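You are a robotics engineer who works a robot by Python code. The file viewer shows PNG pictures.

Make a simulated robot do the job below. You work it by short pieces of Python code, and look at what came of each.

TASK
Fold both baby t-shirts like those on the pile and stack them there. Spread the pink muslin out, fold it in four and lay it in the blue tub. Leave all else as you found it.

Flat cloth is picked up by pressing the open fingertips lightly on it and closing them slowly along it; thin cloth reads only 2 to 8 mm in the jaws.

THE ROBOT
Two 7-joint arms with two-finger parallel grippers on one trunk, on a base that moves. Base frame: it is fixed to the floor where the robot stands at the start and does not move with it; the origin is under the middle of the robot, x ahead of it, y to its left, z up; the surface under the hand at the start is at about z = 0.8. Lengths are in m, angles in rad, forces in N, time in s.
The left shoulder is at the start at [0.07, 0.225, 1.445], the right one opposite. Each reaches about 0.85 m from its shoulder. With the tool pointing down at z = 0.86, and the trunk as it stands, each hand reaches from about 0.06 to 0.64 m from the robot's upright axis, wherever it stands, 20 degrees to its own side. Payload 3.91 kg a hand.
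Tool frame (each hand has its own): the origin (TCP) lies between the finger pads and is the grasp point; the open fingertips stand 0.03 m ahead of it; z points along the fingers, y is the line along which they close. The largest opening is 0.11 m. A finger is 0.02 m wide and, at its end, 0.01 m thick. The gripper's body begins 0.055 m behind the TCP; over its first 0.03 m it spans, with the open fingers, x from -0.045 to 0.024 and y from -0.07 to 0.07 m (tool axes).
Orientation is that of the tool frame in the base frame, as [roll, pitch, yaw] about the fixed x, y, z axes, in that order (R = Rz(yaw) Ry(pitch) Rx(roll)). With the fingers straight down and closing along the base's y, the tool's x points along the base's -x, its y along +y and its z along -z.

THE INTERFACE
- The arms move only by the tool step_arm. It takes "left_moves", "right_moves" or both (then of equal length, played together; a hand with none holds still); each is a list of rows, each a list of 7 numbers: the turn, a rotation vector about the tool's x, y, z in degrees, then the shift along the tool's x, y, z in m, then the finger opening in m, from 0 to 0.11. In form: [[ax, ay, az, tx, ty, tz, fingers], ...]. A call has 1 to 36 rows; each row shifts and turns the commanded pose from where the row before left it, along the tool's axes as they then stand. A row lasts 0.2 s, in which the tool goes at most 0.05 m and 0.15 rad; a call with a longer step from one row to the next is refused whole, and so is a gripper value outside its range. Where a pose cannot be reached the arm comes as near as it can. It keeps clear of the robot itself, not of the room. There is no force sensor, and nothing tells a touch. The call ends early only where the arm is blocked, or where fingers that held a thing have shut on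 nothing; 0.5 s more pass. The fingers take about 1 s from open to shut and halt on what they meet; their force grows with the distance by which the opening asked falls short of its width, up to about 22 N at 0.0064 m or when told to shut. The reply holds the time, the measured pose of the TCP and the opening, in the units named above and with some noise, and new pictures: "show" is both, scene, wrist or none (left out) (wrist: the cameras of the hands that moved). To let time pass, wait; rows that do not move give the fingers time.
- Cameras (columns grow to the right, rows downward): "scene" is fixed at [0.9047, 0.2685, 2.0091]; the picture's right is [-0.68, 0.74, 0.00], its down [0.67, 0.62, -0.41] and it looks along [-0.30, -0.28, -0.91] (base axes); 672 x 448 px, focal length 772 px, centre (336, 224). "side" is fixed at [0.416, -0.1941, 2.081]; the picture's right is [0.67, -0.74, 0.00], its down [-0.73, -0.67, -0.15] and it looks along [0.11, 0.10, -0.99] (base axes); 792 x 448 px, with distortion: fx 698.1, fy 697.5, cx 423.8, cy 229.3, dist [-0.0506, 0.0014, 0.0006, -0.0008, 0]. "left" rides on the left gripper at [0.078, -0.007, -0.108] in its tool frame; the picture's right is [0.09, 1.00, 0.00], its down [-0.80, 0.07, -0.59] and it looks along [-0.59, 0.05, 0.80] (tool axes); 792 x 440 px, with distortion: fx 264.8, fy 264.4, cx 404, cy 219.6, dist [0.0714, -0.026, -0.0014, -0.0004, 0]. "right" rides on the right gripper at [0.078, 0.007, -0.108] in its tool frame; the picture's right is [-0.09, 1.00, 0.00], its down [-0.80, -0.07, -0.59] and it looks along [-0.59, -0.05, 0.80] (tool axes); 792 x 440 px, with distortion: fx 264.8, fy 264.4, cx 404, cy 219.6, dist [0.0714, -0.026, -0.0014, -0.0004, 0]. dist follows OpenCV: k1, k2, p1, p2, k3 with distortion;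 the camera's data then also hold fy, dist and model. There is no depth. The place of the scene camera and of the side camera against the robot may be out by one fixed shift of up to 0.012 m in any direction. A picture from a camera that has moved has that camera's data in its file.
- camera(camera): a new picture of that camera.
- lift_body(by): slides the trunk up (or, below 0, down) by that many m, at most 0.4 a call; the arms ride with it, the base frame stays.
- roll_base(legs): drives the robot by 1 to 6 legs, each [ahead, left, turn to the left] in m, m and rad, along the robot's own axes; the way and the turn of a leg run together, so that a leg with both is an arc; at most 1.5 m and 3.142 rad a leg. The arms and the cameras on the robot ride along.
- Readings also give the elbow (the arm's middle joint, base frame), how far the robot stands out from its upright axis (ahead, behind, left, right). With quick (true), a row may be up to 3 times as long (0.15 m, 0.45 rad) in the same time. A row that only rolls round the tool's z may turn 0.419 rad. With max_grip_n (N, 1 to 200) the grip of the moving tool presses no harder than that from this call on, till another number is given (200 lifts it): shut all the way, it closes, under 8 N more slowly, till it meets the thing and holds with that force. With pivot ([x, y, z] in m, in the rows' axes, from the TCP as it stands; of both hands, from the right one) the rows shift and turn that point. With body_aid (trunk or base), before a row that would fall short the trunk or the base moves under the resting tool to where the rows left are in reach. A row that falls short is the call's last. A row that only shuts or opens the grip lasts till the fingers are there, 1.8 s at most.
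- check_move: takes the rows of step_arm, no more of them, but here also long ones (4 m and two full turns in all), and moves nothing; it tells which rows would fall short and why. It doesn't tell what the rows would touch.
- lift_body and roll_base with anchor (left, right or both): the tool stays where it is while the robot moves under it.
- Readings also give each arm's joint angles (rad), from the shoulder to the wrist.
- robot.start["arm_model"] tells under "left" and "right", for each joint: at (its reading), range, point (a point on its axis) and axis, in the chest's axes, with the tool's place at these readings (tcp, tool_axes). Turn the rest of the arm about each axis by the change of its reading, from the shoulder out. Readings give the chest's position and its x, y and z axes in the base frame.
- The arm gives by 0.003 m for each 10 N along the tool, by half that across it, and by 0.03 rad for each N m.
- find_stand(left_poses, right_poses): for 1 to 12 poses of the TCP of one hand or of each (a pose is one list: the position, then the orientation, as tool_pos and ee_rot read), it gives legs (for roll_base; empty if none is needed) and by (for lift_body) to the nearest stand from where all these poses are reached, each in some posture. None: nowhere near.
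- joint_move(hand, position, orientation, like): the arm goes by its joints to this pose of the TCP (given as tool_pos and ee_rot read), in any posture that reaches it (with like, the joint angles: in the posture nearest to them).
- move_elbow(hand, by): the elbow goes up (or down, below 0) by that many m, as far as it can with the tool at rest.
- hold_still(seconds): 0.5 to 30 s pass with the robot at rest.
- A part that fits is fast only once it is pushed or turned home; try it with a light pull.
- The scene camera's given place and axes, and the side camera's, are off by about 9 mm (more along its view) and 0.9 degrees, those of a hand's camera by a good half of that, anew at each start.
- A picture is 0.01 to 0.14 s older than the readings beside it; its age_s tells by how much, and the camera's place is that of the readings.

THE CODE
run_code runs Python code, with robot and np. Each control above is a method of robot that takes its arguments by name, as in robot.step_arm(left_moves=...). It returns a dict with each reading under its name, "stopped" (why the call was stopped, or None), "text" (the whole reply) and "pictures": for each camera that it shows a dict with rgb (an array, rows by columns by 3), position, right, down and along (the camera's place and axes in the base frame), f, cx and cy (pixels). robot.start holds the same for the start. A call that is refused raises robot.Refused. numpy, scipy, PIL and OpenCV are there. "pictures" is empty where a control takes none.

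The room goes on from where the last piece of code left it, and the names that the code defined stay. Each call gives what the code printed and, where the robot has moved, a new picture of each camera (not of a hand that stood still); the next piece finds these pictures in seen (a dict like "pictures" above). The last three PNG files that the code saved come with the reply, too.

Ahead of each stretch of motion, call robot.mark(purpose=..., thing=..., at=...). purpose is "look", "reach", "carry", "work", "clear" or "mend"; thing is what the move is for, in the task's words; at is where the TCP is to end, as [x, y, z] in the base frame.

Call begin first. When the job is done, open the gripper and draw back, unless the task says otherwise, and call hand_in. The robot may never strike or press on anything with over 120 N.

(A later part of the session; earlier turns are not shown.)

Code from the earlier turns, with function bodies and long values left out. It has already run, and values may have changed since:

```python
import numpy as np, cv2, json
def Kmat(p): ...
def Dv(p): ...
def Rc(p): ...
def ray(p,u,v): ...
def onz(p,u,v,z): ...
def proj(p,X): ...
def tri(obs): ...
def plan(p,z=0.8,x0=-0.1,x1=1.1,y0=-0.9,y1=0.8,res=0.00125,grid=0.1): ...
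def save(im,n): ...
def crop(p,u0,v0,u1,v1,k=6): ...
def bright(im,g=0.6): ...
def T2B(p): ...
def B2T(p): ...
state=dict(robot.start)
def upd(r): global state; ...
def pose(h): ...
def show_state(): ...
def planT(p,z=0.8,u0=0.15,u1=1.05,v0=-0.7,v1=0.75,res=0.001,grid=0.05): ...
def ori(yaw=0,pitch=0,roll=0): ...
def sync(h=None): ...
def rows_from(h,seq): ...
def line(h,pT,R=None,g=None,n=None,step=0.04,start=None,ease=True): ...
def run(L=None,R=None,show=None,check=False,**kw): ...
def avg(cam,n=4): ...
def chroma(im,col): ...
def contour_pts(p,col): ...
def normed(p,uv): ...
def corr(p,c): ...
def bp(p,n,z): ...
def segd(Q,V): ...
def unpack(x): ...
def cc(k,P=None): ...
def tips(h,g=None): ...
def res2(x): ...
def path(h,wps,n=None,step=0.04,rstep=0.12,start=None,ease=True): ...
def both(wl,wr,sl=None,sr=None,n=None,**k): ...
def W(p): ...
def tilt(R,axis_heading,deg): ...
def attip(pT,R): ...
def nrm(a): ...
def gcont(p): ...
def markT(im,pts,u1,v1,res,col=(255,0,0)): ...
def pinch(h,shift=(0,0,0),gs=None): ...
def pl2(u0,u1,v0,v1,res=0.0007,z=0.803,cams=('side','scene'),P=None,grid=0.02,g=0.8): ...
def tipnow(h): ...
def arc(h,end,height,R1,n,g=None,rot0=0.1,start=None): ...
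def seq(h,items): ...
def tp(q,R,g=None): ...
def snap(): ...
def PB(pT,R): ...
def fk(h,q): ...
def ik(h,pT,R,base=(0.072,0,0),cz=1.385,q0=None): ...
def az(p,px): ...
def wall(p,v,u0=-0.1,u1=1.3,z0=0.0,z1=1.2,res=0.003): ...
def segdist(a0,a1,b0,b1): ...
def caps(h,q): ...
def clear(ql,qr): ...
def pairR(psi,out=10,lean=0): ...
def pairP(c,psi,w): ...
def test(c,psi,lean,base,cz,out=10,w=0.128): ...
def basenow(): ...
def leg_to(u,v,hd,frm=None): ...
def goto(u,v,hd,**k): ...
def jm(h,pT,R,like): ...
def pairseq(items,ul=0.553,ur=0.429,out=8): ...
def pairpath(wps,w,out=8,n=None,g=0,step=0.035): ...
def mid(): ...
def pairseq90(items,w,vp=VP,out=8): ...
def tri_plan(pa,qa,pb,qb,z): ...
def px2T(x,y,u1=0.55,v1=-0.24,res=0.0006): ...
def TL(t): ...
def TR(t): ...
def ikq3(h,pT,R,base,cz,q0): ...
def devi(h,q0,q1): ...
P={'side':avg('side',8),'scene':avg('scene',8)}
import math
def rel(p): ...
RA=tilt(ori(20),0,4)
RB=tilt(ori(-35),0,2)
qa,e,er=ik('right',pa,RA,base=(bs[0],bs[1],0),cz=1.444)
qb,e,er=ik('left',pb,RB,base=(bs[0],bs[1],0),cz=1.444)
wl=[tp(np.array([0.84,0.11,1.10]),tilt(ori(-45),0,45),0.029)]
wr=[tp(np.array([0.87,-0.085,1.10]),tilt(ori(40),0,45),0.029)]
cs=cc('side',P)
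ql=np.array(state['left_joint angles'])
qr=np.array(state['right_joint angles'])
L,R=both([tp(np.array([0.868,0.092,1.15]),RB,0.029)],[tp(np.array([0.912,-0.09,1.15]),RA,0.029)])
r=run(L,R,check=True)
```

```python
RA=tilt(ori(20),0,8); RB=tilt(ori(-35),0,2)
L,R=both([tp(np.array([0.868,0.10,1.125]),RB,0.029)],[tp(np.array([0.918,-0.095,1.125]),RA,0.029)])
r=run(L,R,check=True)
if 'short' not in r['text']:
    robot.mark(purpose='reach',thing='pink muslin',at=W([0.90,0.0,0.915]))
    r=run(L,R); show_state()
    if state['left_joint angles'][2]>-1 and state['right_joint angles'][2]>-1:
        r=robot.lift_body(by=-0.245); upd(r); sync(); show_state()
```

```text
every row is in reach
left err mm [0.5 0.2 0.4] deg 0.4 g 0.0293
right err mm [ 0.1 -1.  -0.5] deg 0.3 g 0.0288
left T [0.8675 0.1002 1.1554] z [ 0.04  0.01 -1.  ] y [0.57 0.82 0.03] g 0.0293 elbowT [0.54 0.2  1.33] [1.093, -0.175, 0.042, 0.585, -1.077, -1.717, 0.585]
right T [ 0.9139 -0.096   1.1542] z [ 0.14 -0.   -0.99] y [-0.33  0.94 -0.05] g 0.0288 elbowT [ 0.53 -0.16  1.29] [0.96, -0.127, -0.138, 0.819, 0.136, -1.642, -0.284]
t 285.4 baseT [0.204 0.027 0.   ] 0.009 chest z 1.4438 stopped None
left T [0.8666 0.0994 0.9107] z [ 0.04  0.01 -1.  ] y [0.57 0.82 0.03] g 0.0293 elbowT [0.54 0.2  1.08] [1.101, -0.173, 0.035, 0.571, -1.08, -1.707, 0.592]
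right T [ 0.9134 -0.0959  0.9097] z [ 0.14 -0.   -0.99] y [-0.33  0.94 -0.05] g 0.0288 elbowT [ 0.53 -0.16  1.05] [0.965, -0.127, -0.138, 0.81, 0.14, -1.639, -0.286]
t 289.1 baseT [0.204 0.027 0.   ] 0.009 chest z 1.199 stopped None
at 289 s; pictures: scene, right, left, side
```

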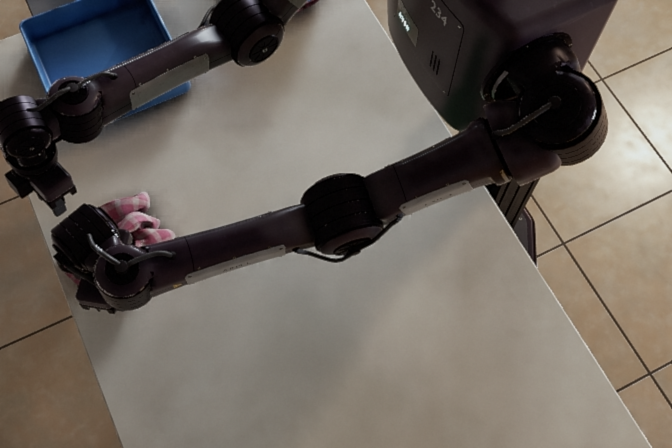

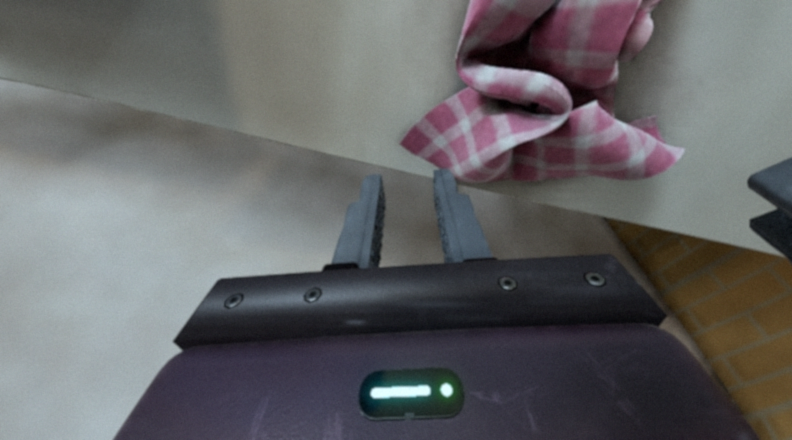

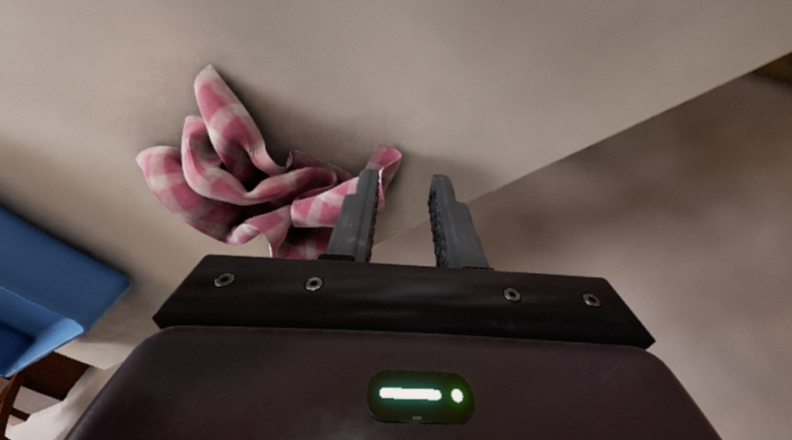

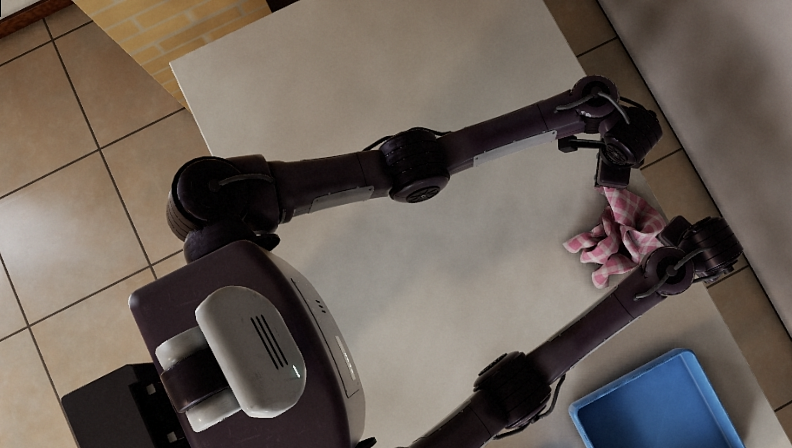

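```python
Pl2=avg('left',6); Pr2=avg('right',6)
PP={'left':Pl2,'right':Pr2}
cl=cc('left',PP); cr=cc('right',PP)
save(np.hstack([np.array(crop(Pl2,270,125,420,260,6)),np.array(crop(Pr2,560,70,710,205,6))]),'a.png')
a=planT(cl,0.802,0.82,0.97,-0.13,0.13,0.0003,0.02); b=planT(cr,0.802,0.82,0.97,-0.13,0.13,0.0003,0.02)
save(np.vstack([a,b]),'b.png')
```

```text
at 289 s; pictures: a.png, b.png
```

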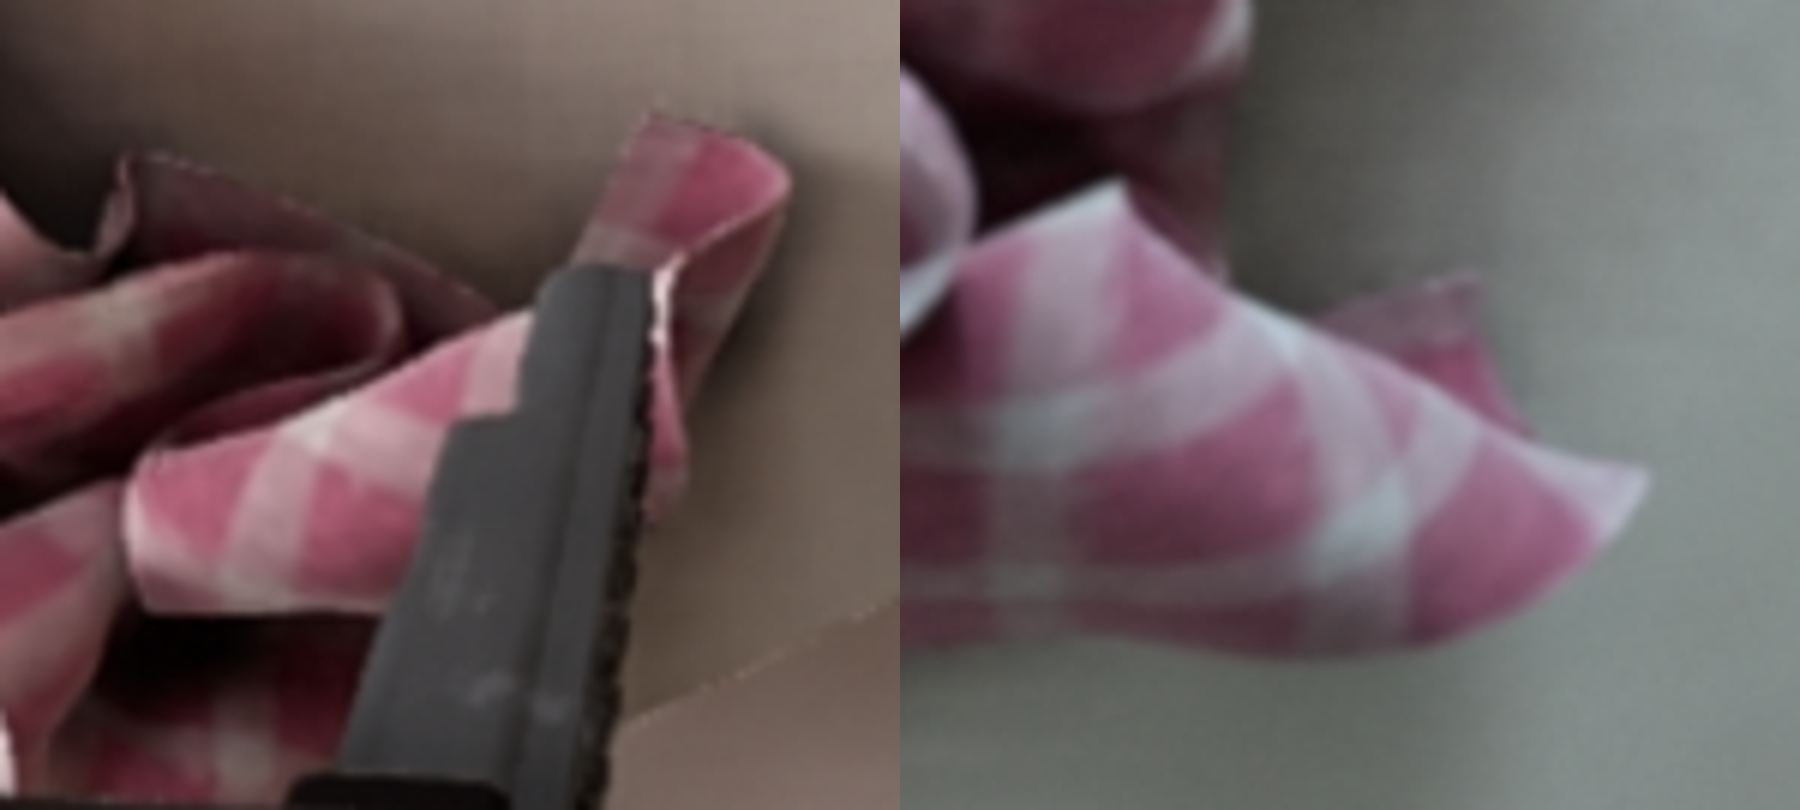

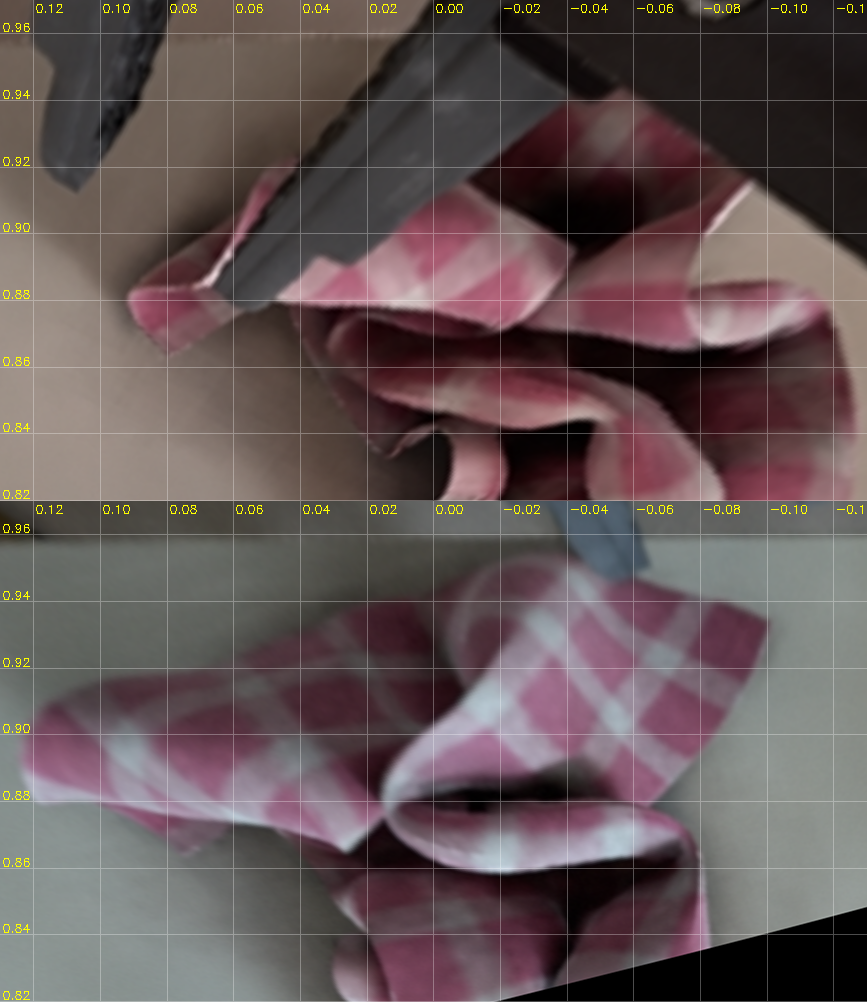

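```python
def t2(a,b): 
    return tri([(cl,)+a,(cr,)+b])
try:
    print('ridge tip',t2((380.8,173.3),(684.5,149.5)))
    print('B',t2((378.5,144.2),(656,115.5)))
    print('ridge cross',t2((322,197.5),(622,126)))
    print('ridge inner',t2((293,202),(596.5,100)))
except Exception as e: print(e)
print(onz(cl,378.5,144.2,0.802),onz(cr,656,115.5,0.802),onz(cl,401.5,155,0.806),onz(cl,392,148,0.802),onz(cl,364,169,0.802))
print('A',onz(cr,400.5,143,0.802))
print(tips('left'),tips('right'))
print(state['text'])
```

```text
ridge tip (array([ 0.84047089, -0.24334992,  0.83774396]), [np.float64(0.0009808975141905461), np.float64(0.000980897514190347)])
B (array([ 0.834512  , -0.2407279 ,  0.79851092]), [np.float64(0.0005193231788487417), np.float64(0.0005193231788487724)])
ridge cross (array([ 0.81773569, -0.28958035,  0.83823778]), [np.float64(9.540035436446232e-05), np.float64(9.540035436452517e-05)])
ridge inner (array([ 0.80154649, -0.30913479,  0.83558826]), [np.float64(0.0009834261902538217), np.float64(0.0009834261902540193)])
[ 0.83431052 -0.23963331  0.802     ] [ 0.83211479 -0.24356561  0.802     ] [ 0.85403837 -0.23373397  0.806     ] [ 0.84507342 -0.23523062  0.802     ] [ 0.83755575 -0.26612858  0.802     ]
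A [ 0.83306962 -0.43211831  0.802     ]
[[ 0.83803187 -0.23891798  0.88061294]
 [ 0.82690563 -0.22230795  0.88005301]
 [ 0.86235437 -0.22259929  0.88139171]
 [ 0.85122812 -0.20598926  0.88083178]] [[ 0.82953784 -0.43743159  0.88202334]
 [ 0.8097152  -0.43694401  0.87941083]
 [ 0.83043533 -0.40868182  0.88057938]
 [ 0.81061269 -0.40819423  0.87796686]]
t: 289.1
left_tool_pos: [0.8435, -0.2222, 0.9107]
left_ee_rot: [3.115, 0.028, 2.161]
left_grip_width: 0.0293
left_joint angles: [1.101, -0.173, 0.035, 0.571, -1.08, -1.707, 0.592]
left_elbow: [0.58, -0.009, 1.083]
right_tool_pos: [0.8162, -0.4212, 0.9097]
right_ee_rot: [-3.091, 0.131, 3.117]
right_grip_width: 0.0288
right_joint angles: [0.965, -0.127, -0.138, 0.81, 0.14, -1.639, -0.286]
right_elbow: [0.438, -0.338, 1.046]
trunk travel left (down, up): [-0.694, 0.246]
robot x, y, heading: [0.2, -0.0495, -0.363]
stands out: [0.75, 0.26, 0.29, 0.29]
chest position: [0.2042, -0.0529, 1.199]
chest axes: [[0.9355, -0.3533, -0.0054], [0.3533, 0.9355, 0.0001], [0.005, -0.002, 1.0]]
at 289 s; pictures: none, as the robot has not moved
```

```python
def hv(d): return np.array([math.cos(math.radians(d)),math.sin(math.radians(d)),0.0])
bs=tuple(basenow())
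ql=np.array(state['left_joint angles']); qr=np.array(state['right_joint angles'])
CA=np.array([0.9332,-0.100,0.80]); CB=np.array([0.865,0.079,0.80])
gA=CA+0.011*hv(72)+0.0155*hv(162)
RB2=tilt(ori(38),38,25)
# rear edge of the fingertips 5 mm inside the white hem
gB=CB+(0.005+0.01*math.cos(math.radians(25)))*hv(38)+0.0135*hv(-52)+np.array([0,0,0.01*math.sin(math.radians(25))])
print(gA,gB)
for cz in (1.199,1.16,1.14,1.12,1.10):
    for t in (0,5):
        RA2=tilt(ori(72),72,t)
        qa,e,er=ik('right',attip(gA,RA2),RA2,base=(bs[0],bs[1],math.degrees(bs[2])*0+bs[2]),cz=cz,q0=qr)
        qb,e2,er2=ik('left',attip(gB,RB2),RB2,base=bs,cz=cz,q0=ql)
        print(cz,t,qa,e,er,qb,e2,er2,round(clear(qb,qa),3))
def rel(p):
    p=B2T(p); d=np.array(p[:2])-np.array([0.062,-0.203]); c,s=math.cos(-0.435),math.sin(-0.435)
    return np.round([c*d[0]+s*d[1],-s*d[0]+c*d[1]],3)
cs=cc('scene',P)
for name,px in dict(colfront=(457,135),colcorner=(472,173),colback=(508,172),plate1=(537,165),plate2=(533,135)).items():
    print(name,[ (z,rel(onz(cs,px[0],px[1],z))) for z in (0.2,0.25,0.3)])
```

```text
[ 0.92185781 -0.08474861  0.8       ] [0.88439329 0.07701995 0.80422618]
1.199 0 [ 1.23 -0.16 -0.06  0.12  0.   -1.31 -1.09] 0.0106 0.048 [ 0.98 -0.08 -0.74  0.71 -0.75 -1.35  1.98] 0.0 0.0 0.013
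1.199 5 [ 1.22 -0.14  0.03  0.12  0.   -1.29 -1.13] 0.0062 0.028 [ 0.98 -0.08 -0.74  0.71 -0.75 -1.35  1.98] 0.0 0.0 0.021
1.16 0 [ 1.28 -0.17 -0.05  0.12  0.   -1.39 -1.09] 0.0055 0.025 [ 1.01 -0.08 -0.64  0.76 -0.89 -1.45  2.05] 0.0 0.0 0.013
1.16 5 [ 1.28 -0.15  0.04  0.12  0.   -1.37 -1.13] 0.001 0.004 [ 1.01 -0.08 -0.64  0.76 -0.89 -1.45  2.05] 0.0 0.0 0.021
1.14 0 [ 1.31 -0.17 -0.04  0.12  0.   -1.43 -1.09] 0.0033 0.016 [ 1.02 -0.09 -0.59  0.77 -0.96 -1.5   2.08] 0.0 0.0 0.014
1.14 5 [ 1.22 -0.16  0.03  0.29  0.04 -1.48 -1.17] 0.0 0.0 [ 1.02 -0.09 -0.59  0.77 -0.96 -1.5   2.08] 0.0 0.0 0.022
1.12 0 [ 1.35 -0.17 -0.04  0.12  0.   -1.47 -1.09] 0.0015 0.007 [ 1.04 -0.11 -0.53  0.78 -1.02 -1.55  2.11] 0.0 0.0 0.012
1.12 5 [ 1.2  -0.16  0.02  0.38  0.07 -1.55 -1.19] 0.0 0.0 [ 1.04 -0.11 -0.53  0.78 -1.02 -1.55  2.11] 0.0 0.0 0.022
1.1 0 [ 1.37 -0.17 -0.03  0.14  0.01 -1.51 -1.09] 0.0001 0.0 [ 1.06 -0.13 -0.47  0.78 -1.08 -1.61  2.13] 0.0 0.0 0.013
1.1 5 [ 1.2  -0.16  0.02  0.44  0.09 -1.61 -1.2 ] 0.0 0.0 [ 1.06 -0.13 -0.47  0.78 -1.08 -1.61  2.13] 0.0 0.0 0.024
colfront [(0.2, array([-0.062, -0.059])), (0.25, array([-0.052, -0.029])), (0.3, array([-0.042, -0.   ]))]
colcorner [(0.2, array([-0.093,  0.057])), (0.25, array([-0.082,  0.083])), (0.3, array([-0.071,  0.109]))]
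colback [(0.2, array([-0.188,  0.055])), (0.25, array([-0.175,  0.081])), (0.3, array([-0.161,  0.107]))]
plate1 [(0.2, array([-0.267,  0.035])), (0.25, array([-0.252,  0.062])), (0.3, array([-0.236,  0.088]))]
plate2 [(0.2, array([-0.267, -0.056])), (0.25, array([-0.252, -0.027])), (0.3, array([-0.236,  0.002]))]
at 289 s; pictures: none, as the robot has not moved
```

```python
robot.mark(purpose='reach',thing='pink muslin',at=W(gA+[0,0,0.03]))
r=robot.roll_base(legs=[[0.036,0,0]],anchor='both'); upd(r); sync(); show_state()
RA2=tilt(ori(72),72,0)
Rr=path('right',[tp(gA+[0,0,0.02],RA2,0.029)])
r=run(None,Rr+line('right',gA+[0,0,0.03],RA2,0.029,n=2,start=Rr[-1]) if False else Rr,check=True)
r=run(None,path('right',[tp(gA+[0,0,0.0],RA2,0.029)]),check=True)
if 'short' not in r['text']:
    r=run(None,Rr); show_state()
    Pr3=avg('right',4); cr=cc('right',{'right':Pr3})
    b=planT(cr,0.802,0.86,0.97,-0.14,-0.02,0.0002,0.01)
    tt=np.array([B2T(x) for x in tips('right')]); print(np.round(tt,4))
    save(markT(b,tt,0.97,-0.02,0.0002),'a.png')
```

```text
left T [0.8669 0.1003 0.9095] z [ 0.04  0.01 -1.  ] y [0.57 0.82 0.02] g 0.0293 elbowT [0.54 0.2  1.08] [1.094, -0.173, 0.042, 0.579, -1.091, -1.714, 0.597]
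right T [ 0.9136 -0.0963  0.909 ] z [ 0.14 -0.   -0.99] y [-0.33  0.94 -0.05] g 0.0288 elbowT [ 0.53 -0.16  1.04] [0.956, -0.126, -0.14, 0.824, 0.14, -1.644, -0.286]
t 289.8 baseT [0.199 0.025 0.   ] 0.014 chest z 1.1989 stopped None
right hand would fall short: row 8, 9 (row 8: the arm is stretched; short by 0.007 m and 0.087 rad; the last pose is in reach with the trunk moved by -0.05 m; with body_aid the robot looks for a place from which the rows are in reach)
right hand would fall short: row 7, 8, 9 (row 7: the arm is stretched; short by 0.006 m and 0.052 rad; the last pose is in reach with the trunk moved by -0.1 m; with body_aid the robot looks for a place from which the rows are in reach)
at 290 s; pictures: scene, side
```

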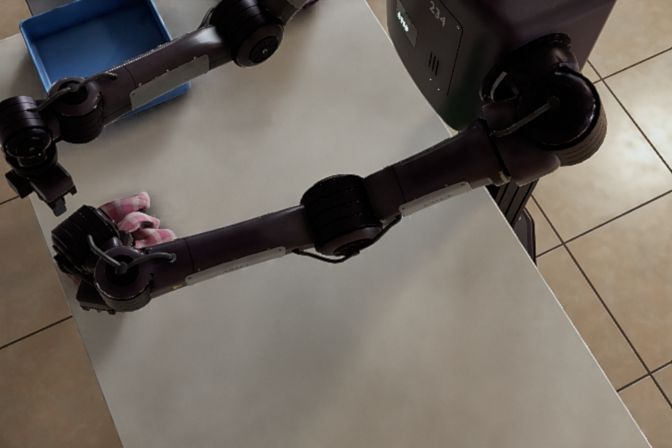

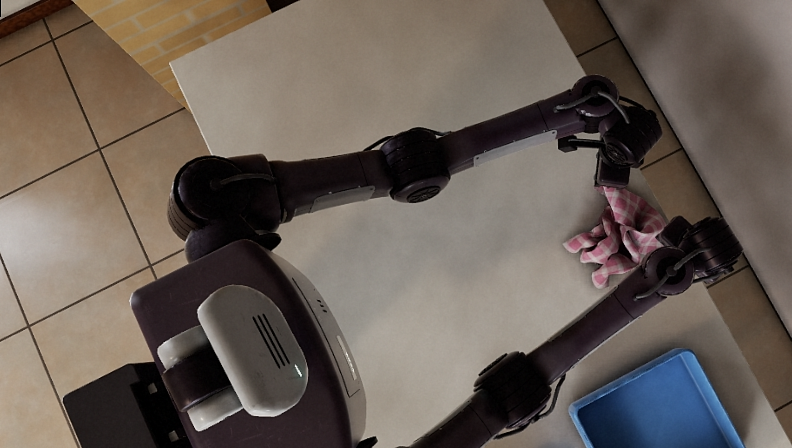

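```python
print(state['text']); print(state.get('stopped'))
P2={'scene':avg('scene',4),'side':avg('side',4)}
save(bright(np.array(crop(P2['scene'],370,0,630,260,4))),'a.png')
save(bright(np.array(crop(P2['side'],40,150,420,448,3))),'b.png')
```

```text
t: 289.8
left_tool_pos: [0.8441, -0.2215, 0.9095]
left_ee_rot: [3.117, 0.026, 2.161]
left_grip_width: 0.0293
left_joint angles: [1.094, -0.173, 0.042, 0.579, -1.091, -1.714, 0.597]
left_elbow: [0.581, -0.0089, 1.081]
right_tool_pos: [0.8162, -0.4216, 0.909]
right_ee_rot: [-3.091, 0.129, 3.117]
right_grip_width: 0.0288
right_joint angles: [0.956, -0.126, -0.14, 0.824, 0.14, -1.644, -0.286]
right_elbow: [0.437, -0.338, 1.044]
trunk travel left (down, up): [-0.694, 0.246]
robot x, y, heading: [0.1947, -0.0494, -0.358]
stands out: [0.75, 0.26, 0.29, 0.29]
chest position: [0.2058, -0.0535, 1.1989]
chest axes: [[0.9355, -0.3533, -0.006], [0.3533, 0.9355, 0.0001], [0.0056, -0.0022, 1.0]]
cut short: leg 1
None
at 290 s; pictures: a.png, b.png
```

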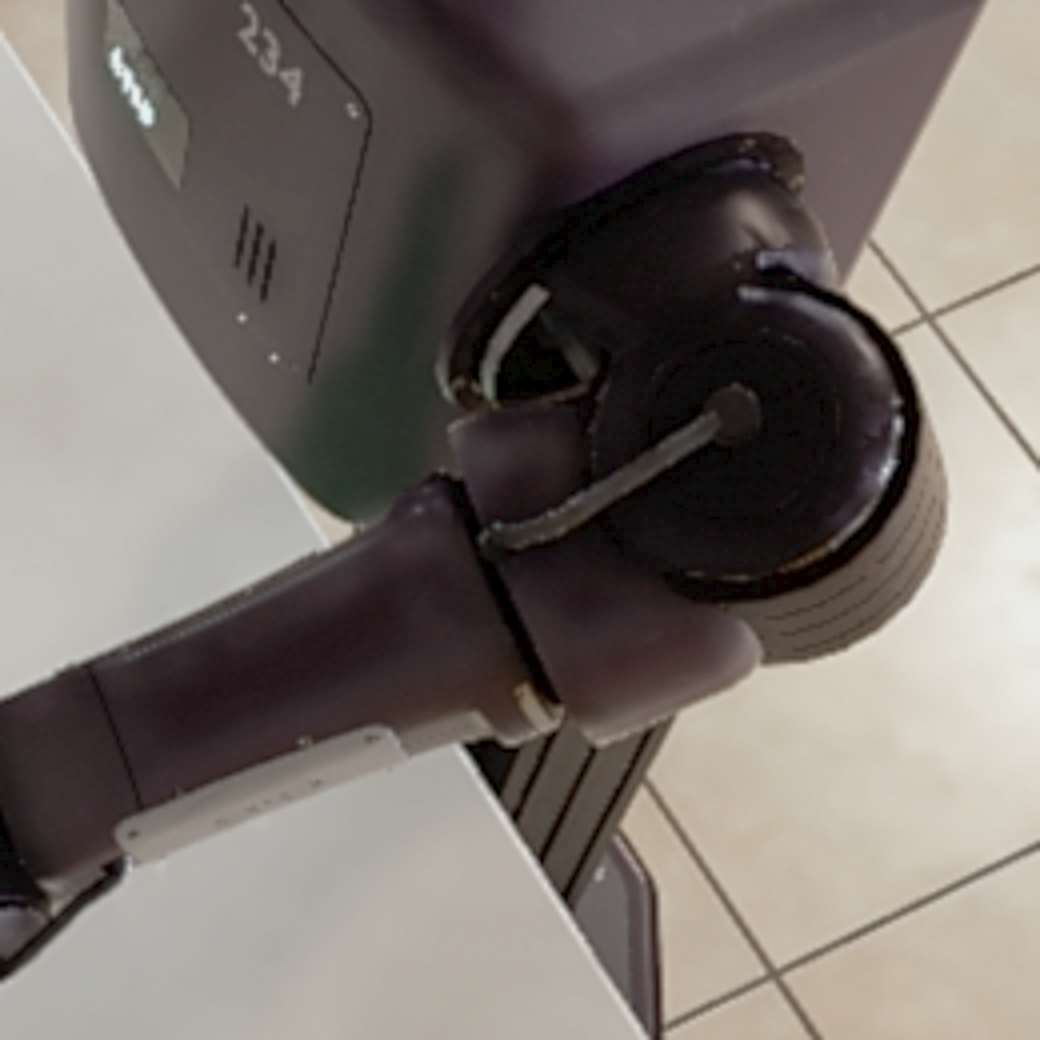

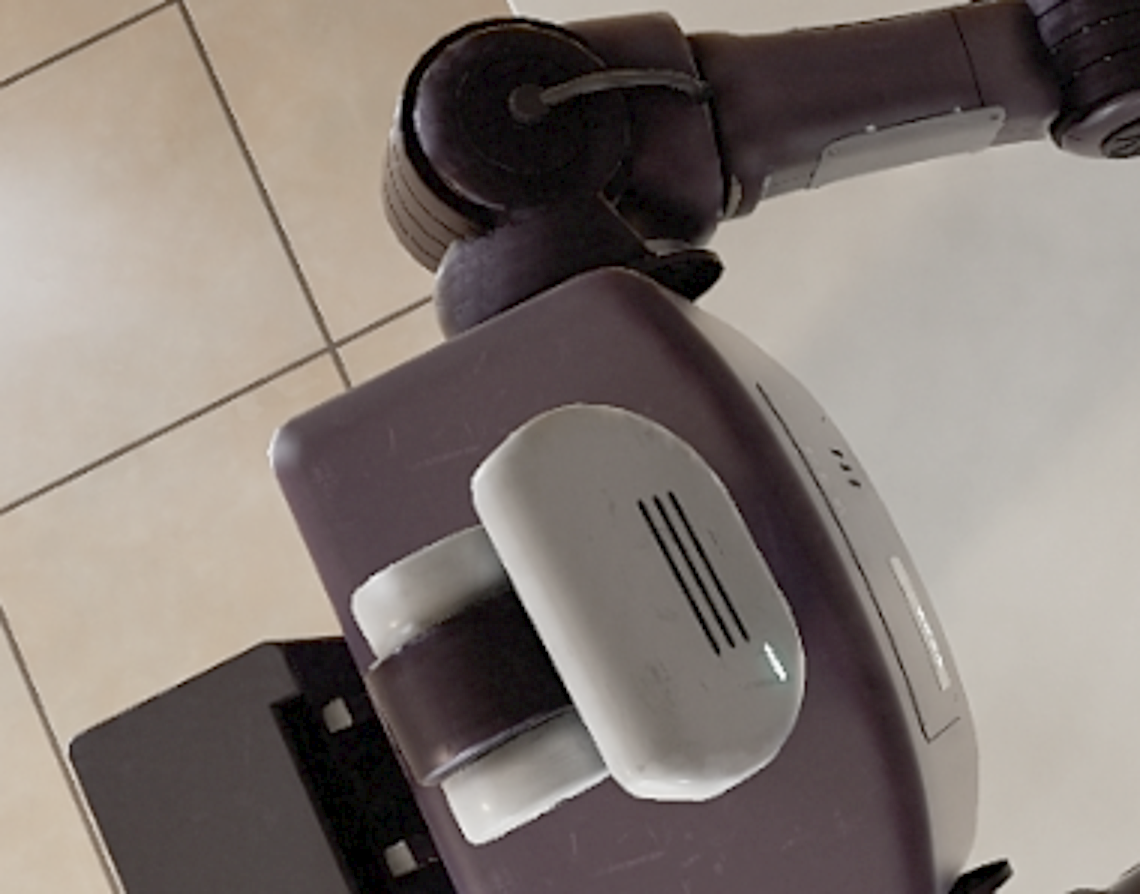

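```python
cs=cc('scene',P2)
ch=np.array(state['chest position']); ax=np.array(state['chest axes'])
for px in ((457.5,130),(440,115),(400,55)):
    print(px,[(z,np.round((ax@(onz(cs,px[0],px[1],z)-ch))[:2],3)) for z in (0.85,0.9,0.95,1.0,1.05)])
for yw,hd_,t in ((72,72,0),(72,72,6),(72,72,12),(-24,-24,6),(-24,-24,9),(-24,-24,12),(20,20,6),(20,20,9)):
    Rq=tilt(ori(yw),hd_,t)
    g=gA if yw==72 else (CA+0.011*hv(156)+0.0155*hv(66) if yw<0 else CA+0.022*hv(112))
    print(yw,t,np.round(g,3),end=' ')
    r=run(None,path('right',[tp(g+[0,0,0.001],Rq,0.029)]),check=True)
```

```text
(457.5, 130) [(0.85, array([0.042, 0.027])), (0.9, array([0.064, 0.05 ])), (0.95, array([0.085, 0.072])), (1.0, array([0.106, 0.095])), (1.05, array([0.128, 0.117]))]
(440, 115) [(0.85, array([ 0.054, -0.012])), (0.9, array([0.075, 0.012])), (0.95, array([0.096, 0.036])), (1.0, array([0.117, 0.06 ])), (1.05, array([0.138, 0.085]))]
(400, 55) [(0.85, array([ 0.057, -0.155])), (0.9, array([ 0.078, -0.125])), (0.95, array([ 0.099, -0.094])), (1.0, array([ 0.119, -0.064])), (1.05, array([ 0.14 , -0.033]))]
72 0 [ 0.922 -0.085  0.8  ] right hand would fall short: row 7, 8, 9 (row 7: the arm is stretched; short by 0.005 m and 0.052 rad; the last pose is in reach with the trunk moved by -0.1 m; with body_aid the robot looks for a place from which the rows are in reach)
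72 6 [ 0.922 -0.085  0.8  ] right hand would fall short: row 9 (row 9: the arm is stretched; short by 0.007 m and 0.07 rad; the last pose is in reach with the trunk moved by -0.05 m; with body_aid the robot looks for a place from which the rows are in reach)
72 12 [ 0.922 -0.085  0.8  ] every row is in reach
-24 6 [ 0.929 -0.081  0.8  ] right hand would fall short: row 8 (row 8: the arm is stretched; short by 0.008 m and 0.07 rad; the last pose is in reach with the trunk moved by -0.05 m; with body_aid the robot looks for a place from which the rows are in reach)
-24 9 [ 0.929 -0.081  0.8  ] every row is in reach
-24 12 [ 0.929 -0.081  0.8  ] every row is in reach
20 6 [ 0.925 -0.08   0.8  ] every row is in reach
20 9 [ 0.925 -0.08   0.8  ] every row is in reach
at 290 s; pictures: scene, side
```

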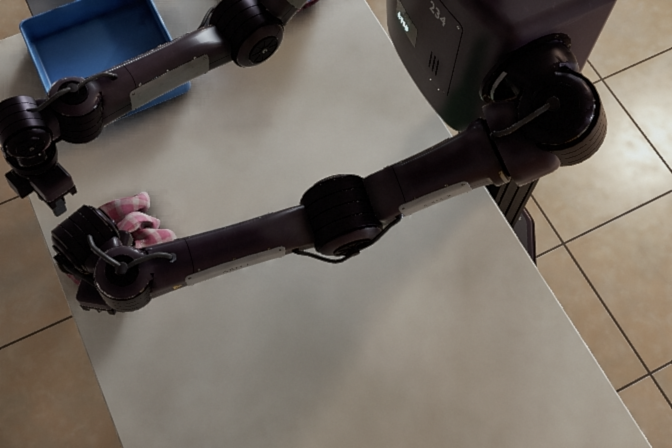

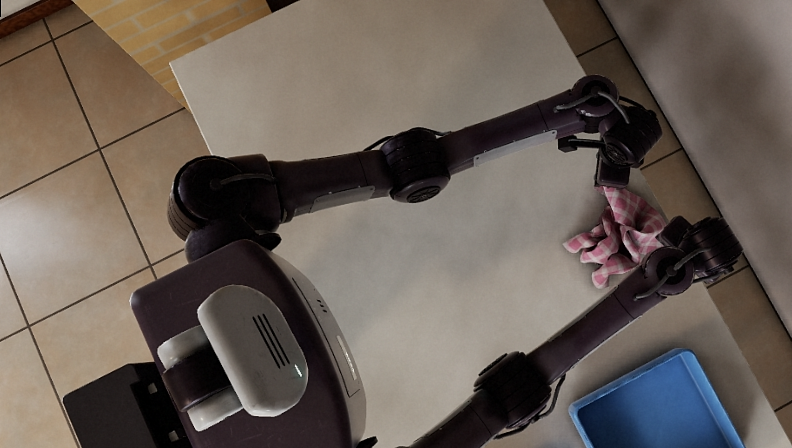

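```python
RA2=tilt(ori(72),72,13)
gA=CA+0.014*hv(72)+0.0150*hv(162)
Rr=path('right',[tp(gA+[0,0,0.018],RA2,0.029)])
r=run(None,Rr,check=True)
if 'short' not in r['text']:
    robot.mark(purpose='reach',thing='pink muslin',at=W(gA+[0,0,0.03]))
    r=run(None,Rr); show_state()
    Pr3=avg('right',4); cr=cc('right',{'right':Pr3})
    b=planT(cr,0.802,0.86,0.97,-0.14,-0.02,0.0002,0.01)
    tt=np.array([B2T(x) for x in tips('right')]); print(np.round(tt,4))
    try: save(markT(b,tt,0.97,-0.02,0.0002),'a.png')
    except Exception as e: print(e); save(b,'a.png')
```

```text
every row is in reach
right err mm [-0.6 -0.4  0.5] deg 0.3 g 0.0288
left T [0.8666 0.101  0.9097] z [ 0.04  0.01 -1.  ] y [0.57 0.82 0.02] g 0.0293 elbowT [0.54 0.2  1.08] [1.093, -0.173, 0.045, 0.581, -1.093, -1.716, 0.599]
right T [ 0.9206 -0.0889  0.8477] z [ 0.07  0.21 -0.98] y [-0.95  0.31 -0.  ] g 0.0288 elbowT [ 0.55 -0.17  1.08] [1.079, -0.093, 0.131, 0.433, -0.34, -1.417, -0.897]
t 292.6 baseT [0.199 0.025 0.   ] 0.014 chest z 1.1989 stopped None
[[ 0.9394 -0.0777  0.8207]
 [ 0.9334 -0.0963  0.8163]
 [ 0.9119 -0.0689  0.8206]
 [ 0.906  -0.0874  0.8162]]
at 293 s; pictures: scene, right, side, a.png
```

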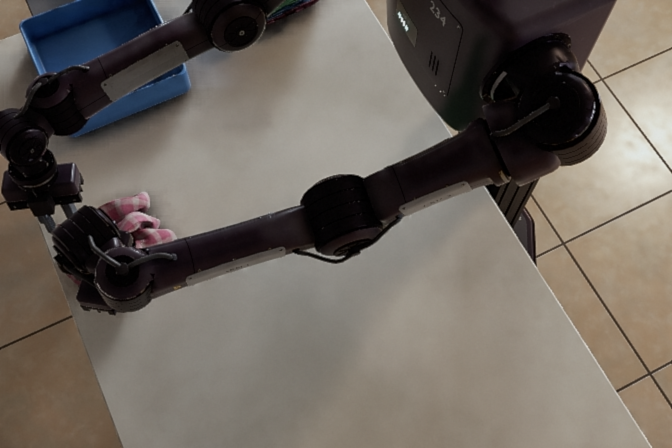

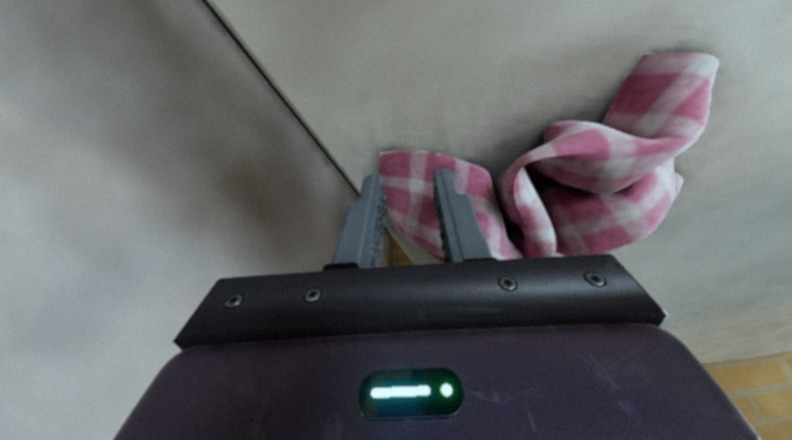

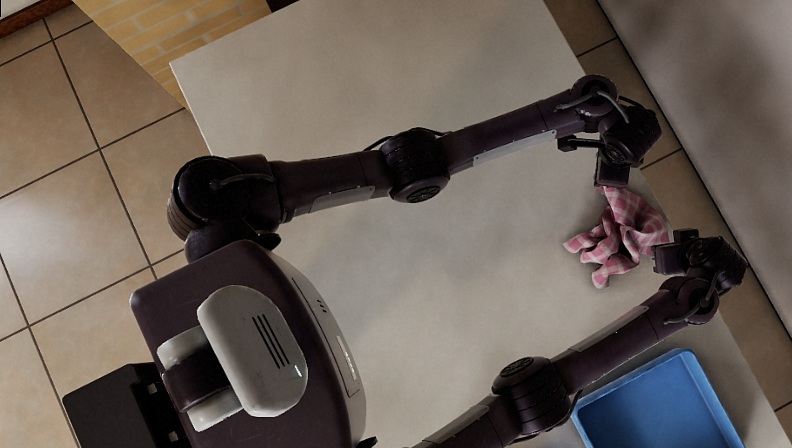

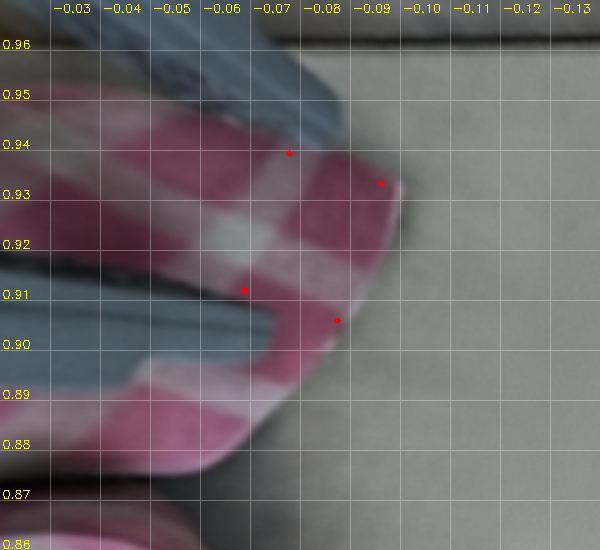

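```python
gA=gA+0.004*hv(72)-0.0005*hv(162)
Rr=line('right',attip(gA+[0,0,0.0012],RA2),RA2,0.029,n=3)
r=run(None,Rr,check=True)
if 'short' not in r['text']:
    r=run(None,Rr); print(tipnow('right'))
    robot.mark(purpose='work',thing='pink muslin',at=W(gA+[0,0,0.03]))
    r=run(None,pinch('right',0.012*hv(162))); show_state()
```

```text
every row is in reach
right err mm [1.3 0.1 2.2] deg 0.2 g 0.0288
[ 0.92497199 -0.07840024  0.8012    ]
right err mm [-0.8 -0.   2.5] deg 0.4 g 0.0029
left T [0.8666 0.1008 0.9098] z [ 0.04  0.01 -1.  ] y [0.57 0.82 0.02] g 0.0293 elbowT [0.54 0.2  1.08] [1.094, -0.171, 0.042, 0.578, -1.089, -1.712, 0.595]
right T [ 0.9107 -0.0811  0.8329] z [ 0.08  0.22 -0.97] y [-0.95  0.31 -0.01] g 0.0029 elbowT [ 0.54 -0.17  1.06] [1.0, -0.11, 0.124, 0.527, -0.349, -1.422, -0.883]
t 295.2 baseT [0.199 0.025 0.   ] 0.014 chest z 1.1991 stopped None
at 295 s; pictures: scene, right, side
```

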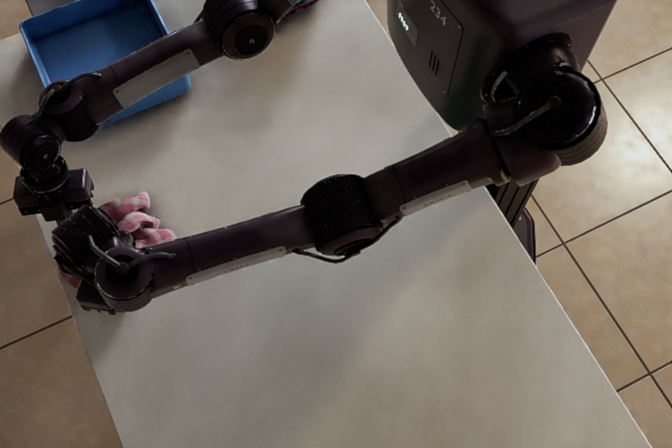

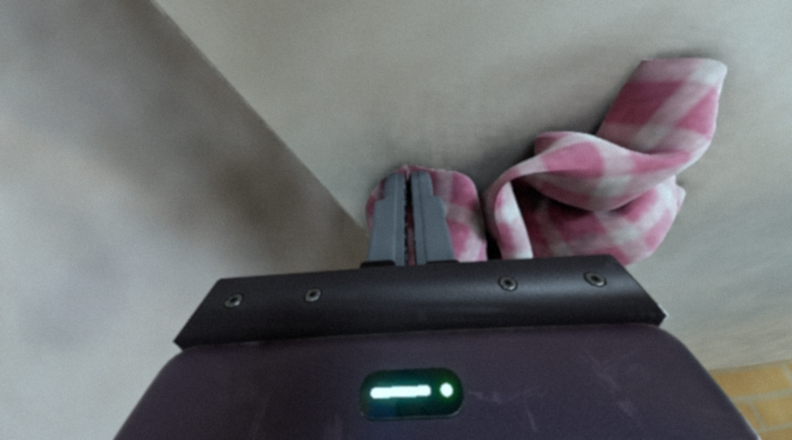

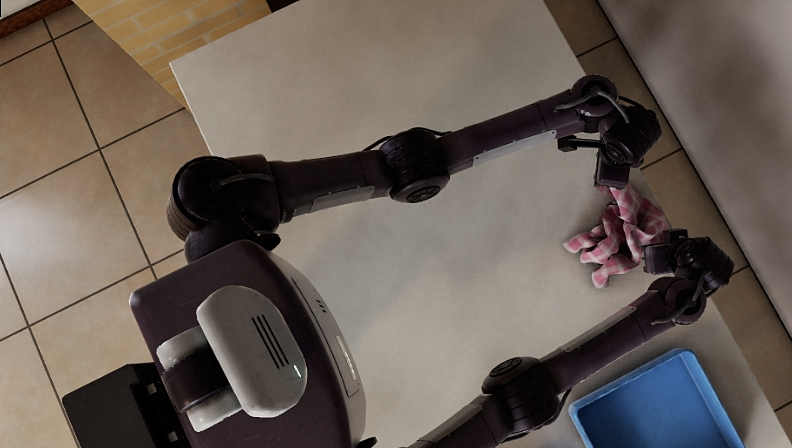

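```python
RA3=tilt(ori(80),60,12)
Rr=path('right',[tp(np.array([0.918,-0.085,0.825]),RA2,0),tp(np.array([0.928,-0.135,0.875]),RA3,0)],step=0.025)
r=run(None,Rr,check=True)
if 'short' not in r['text']:
    robot.mark(purpose='work',thing='pink muslin',at=W([0.925,-0.14,0.905]))
    r=run(None,Rr); show_state()
    Pl2=avg('left',5); Pr2=avg('right',5); cl=cc('left',{'left':Pl2}); cr=cc('right',{'right':Pr2})
    save(crop(Pl2,150,50,450,270,4),'a.png')
    S=avg('side',4); save(crop(S,550,165,700,315,6),'b.png')
```

```text
every row is in reach
right err mm [-0.1  0.3  0.1] deg 0.2 g 0.0019
left T [0.8669 0.1007 0.9097] z [ 0.04  0.01 -1.  ] y [0.57 0.82 0.03] g 0.0293 elbowT [0.54 0.2  1.08] [1.094, -0.173, 0.044, 0.579, -1.091, -1.714, 0.597]
right T [ 0.9248 -0.1401  0.9044] z [ 0.11  0.18 -0.98] y [-0.98  0.18 -0.07] g 0.0019 elbowT [ 0.55 -0.19  1.07] [1.051, -0.044, 0.197, 0.646, -0.499, -1.587, -0.962]
t 297.5 baseT [0.199 0.025 0.   ] 0.014 chest z 1.199 stopped None
at 298 s; pictures: scene, right, side, a.png, b.png
```

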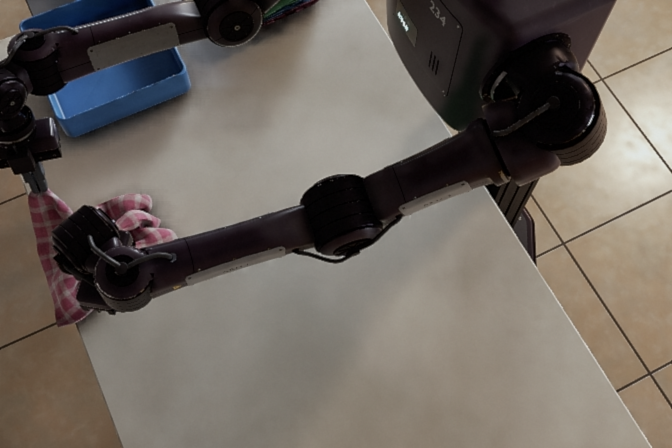

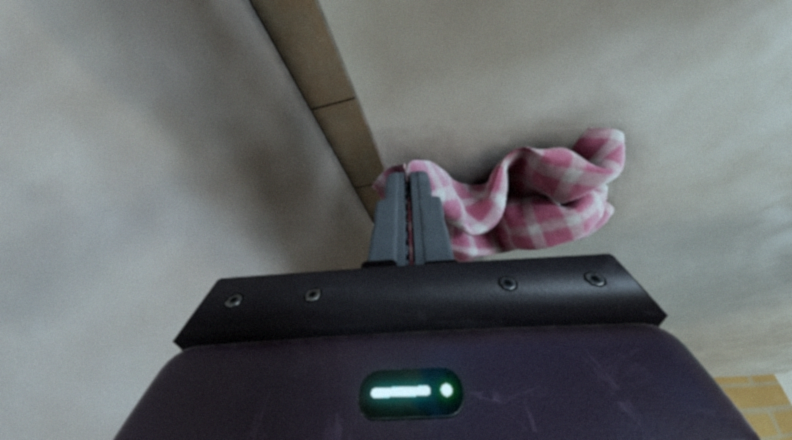

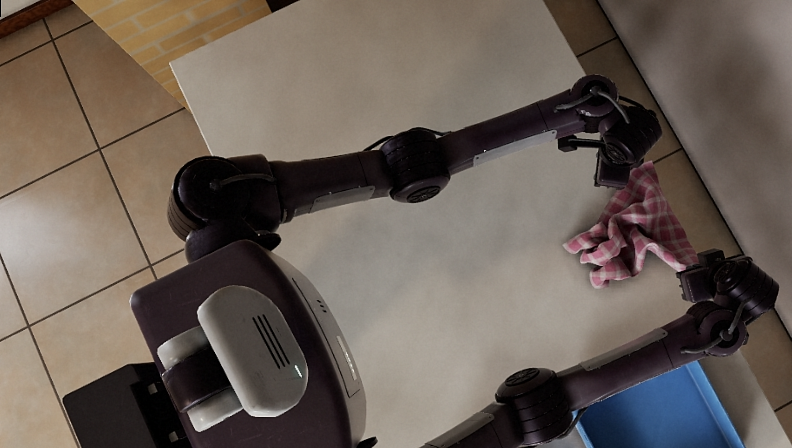

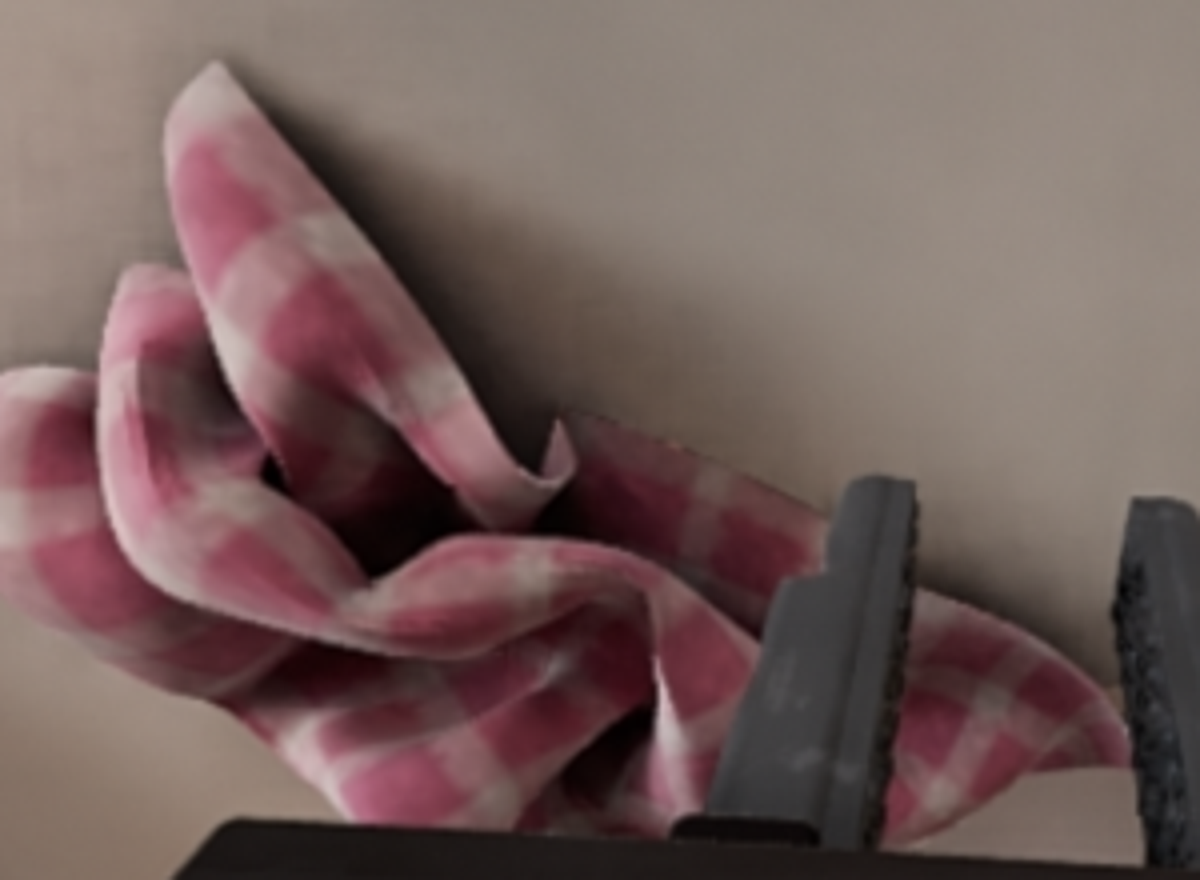

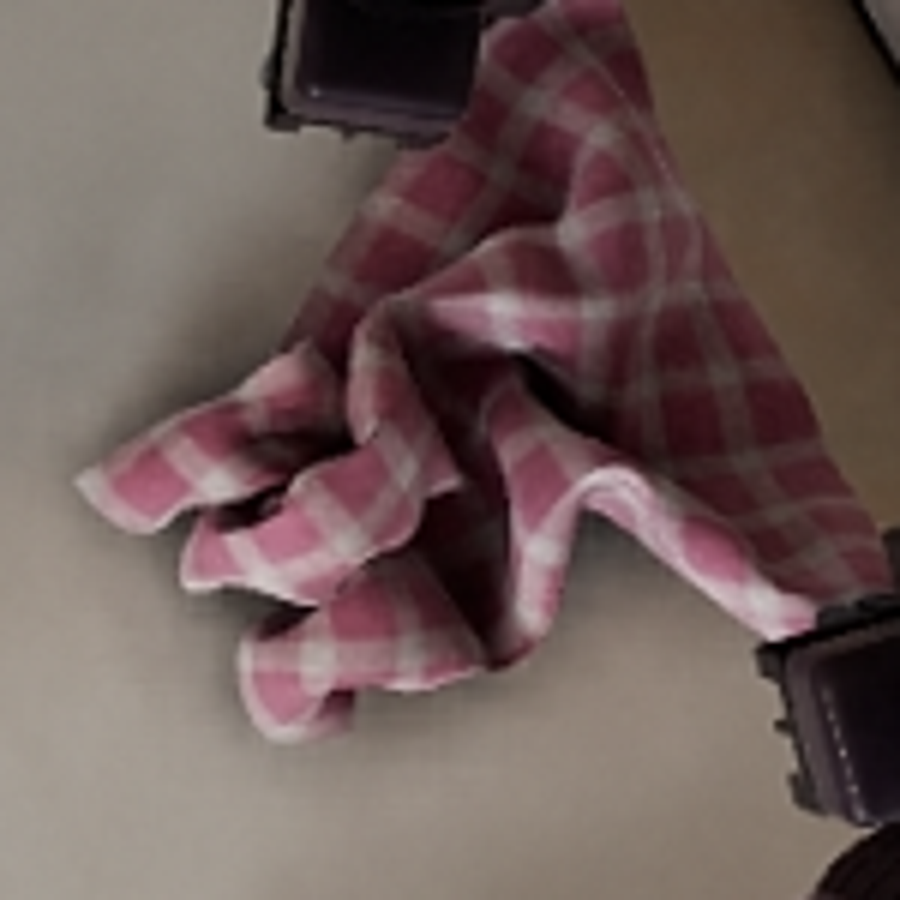

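```python
P={'side':avg('side',6),'scene':avg('scene',6)}
im=pl2(0.80,1.03,-0.10,0.16,0.0004,0.802,P=P,grid=0.02)
save(im,'a.png')
save(planT(cl,0.802,0.80,1.03,-0.04,0.16,0.0003,0.02),'b.png')
save(np.hstack([np.array(crop(P['scene'],20,240,120,340,7)),np.array(crop(P['side'],600,135,700,235,7))]),'c.png')
```

```text
at 298 s; pictures: a.png, b.png, c.png
```

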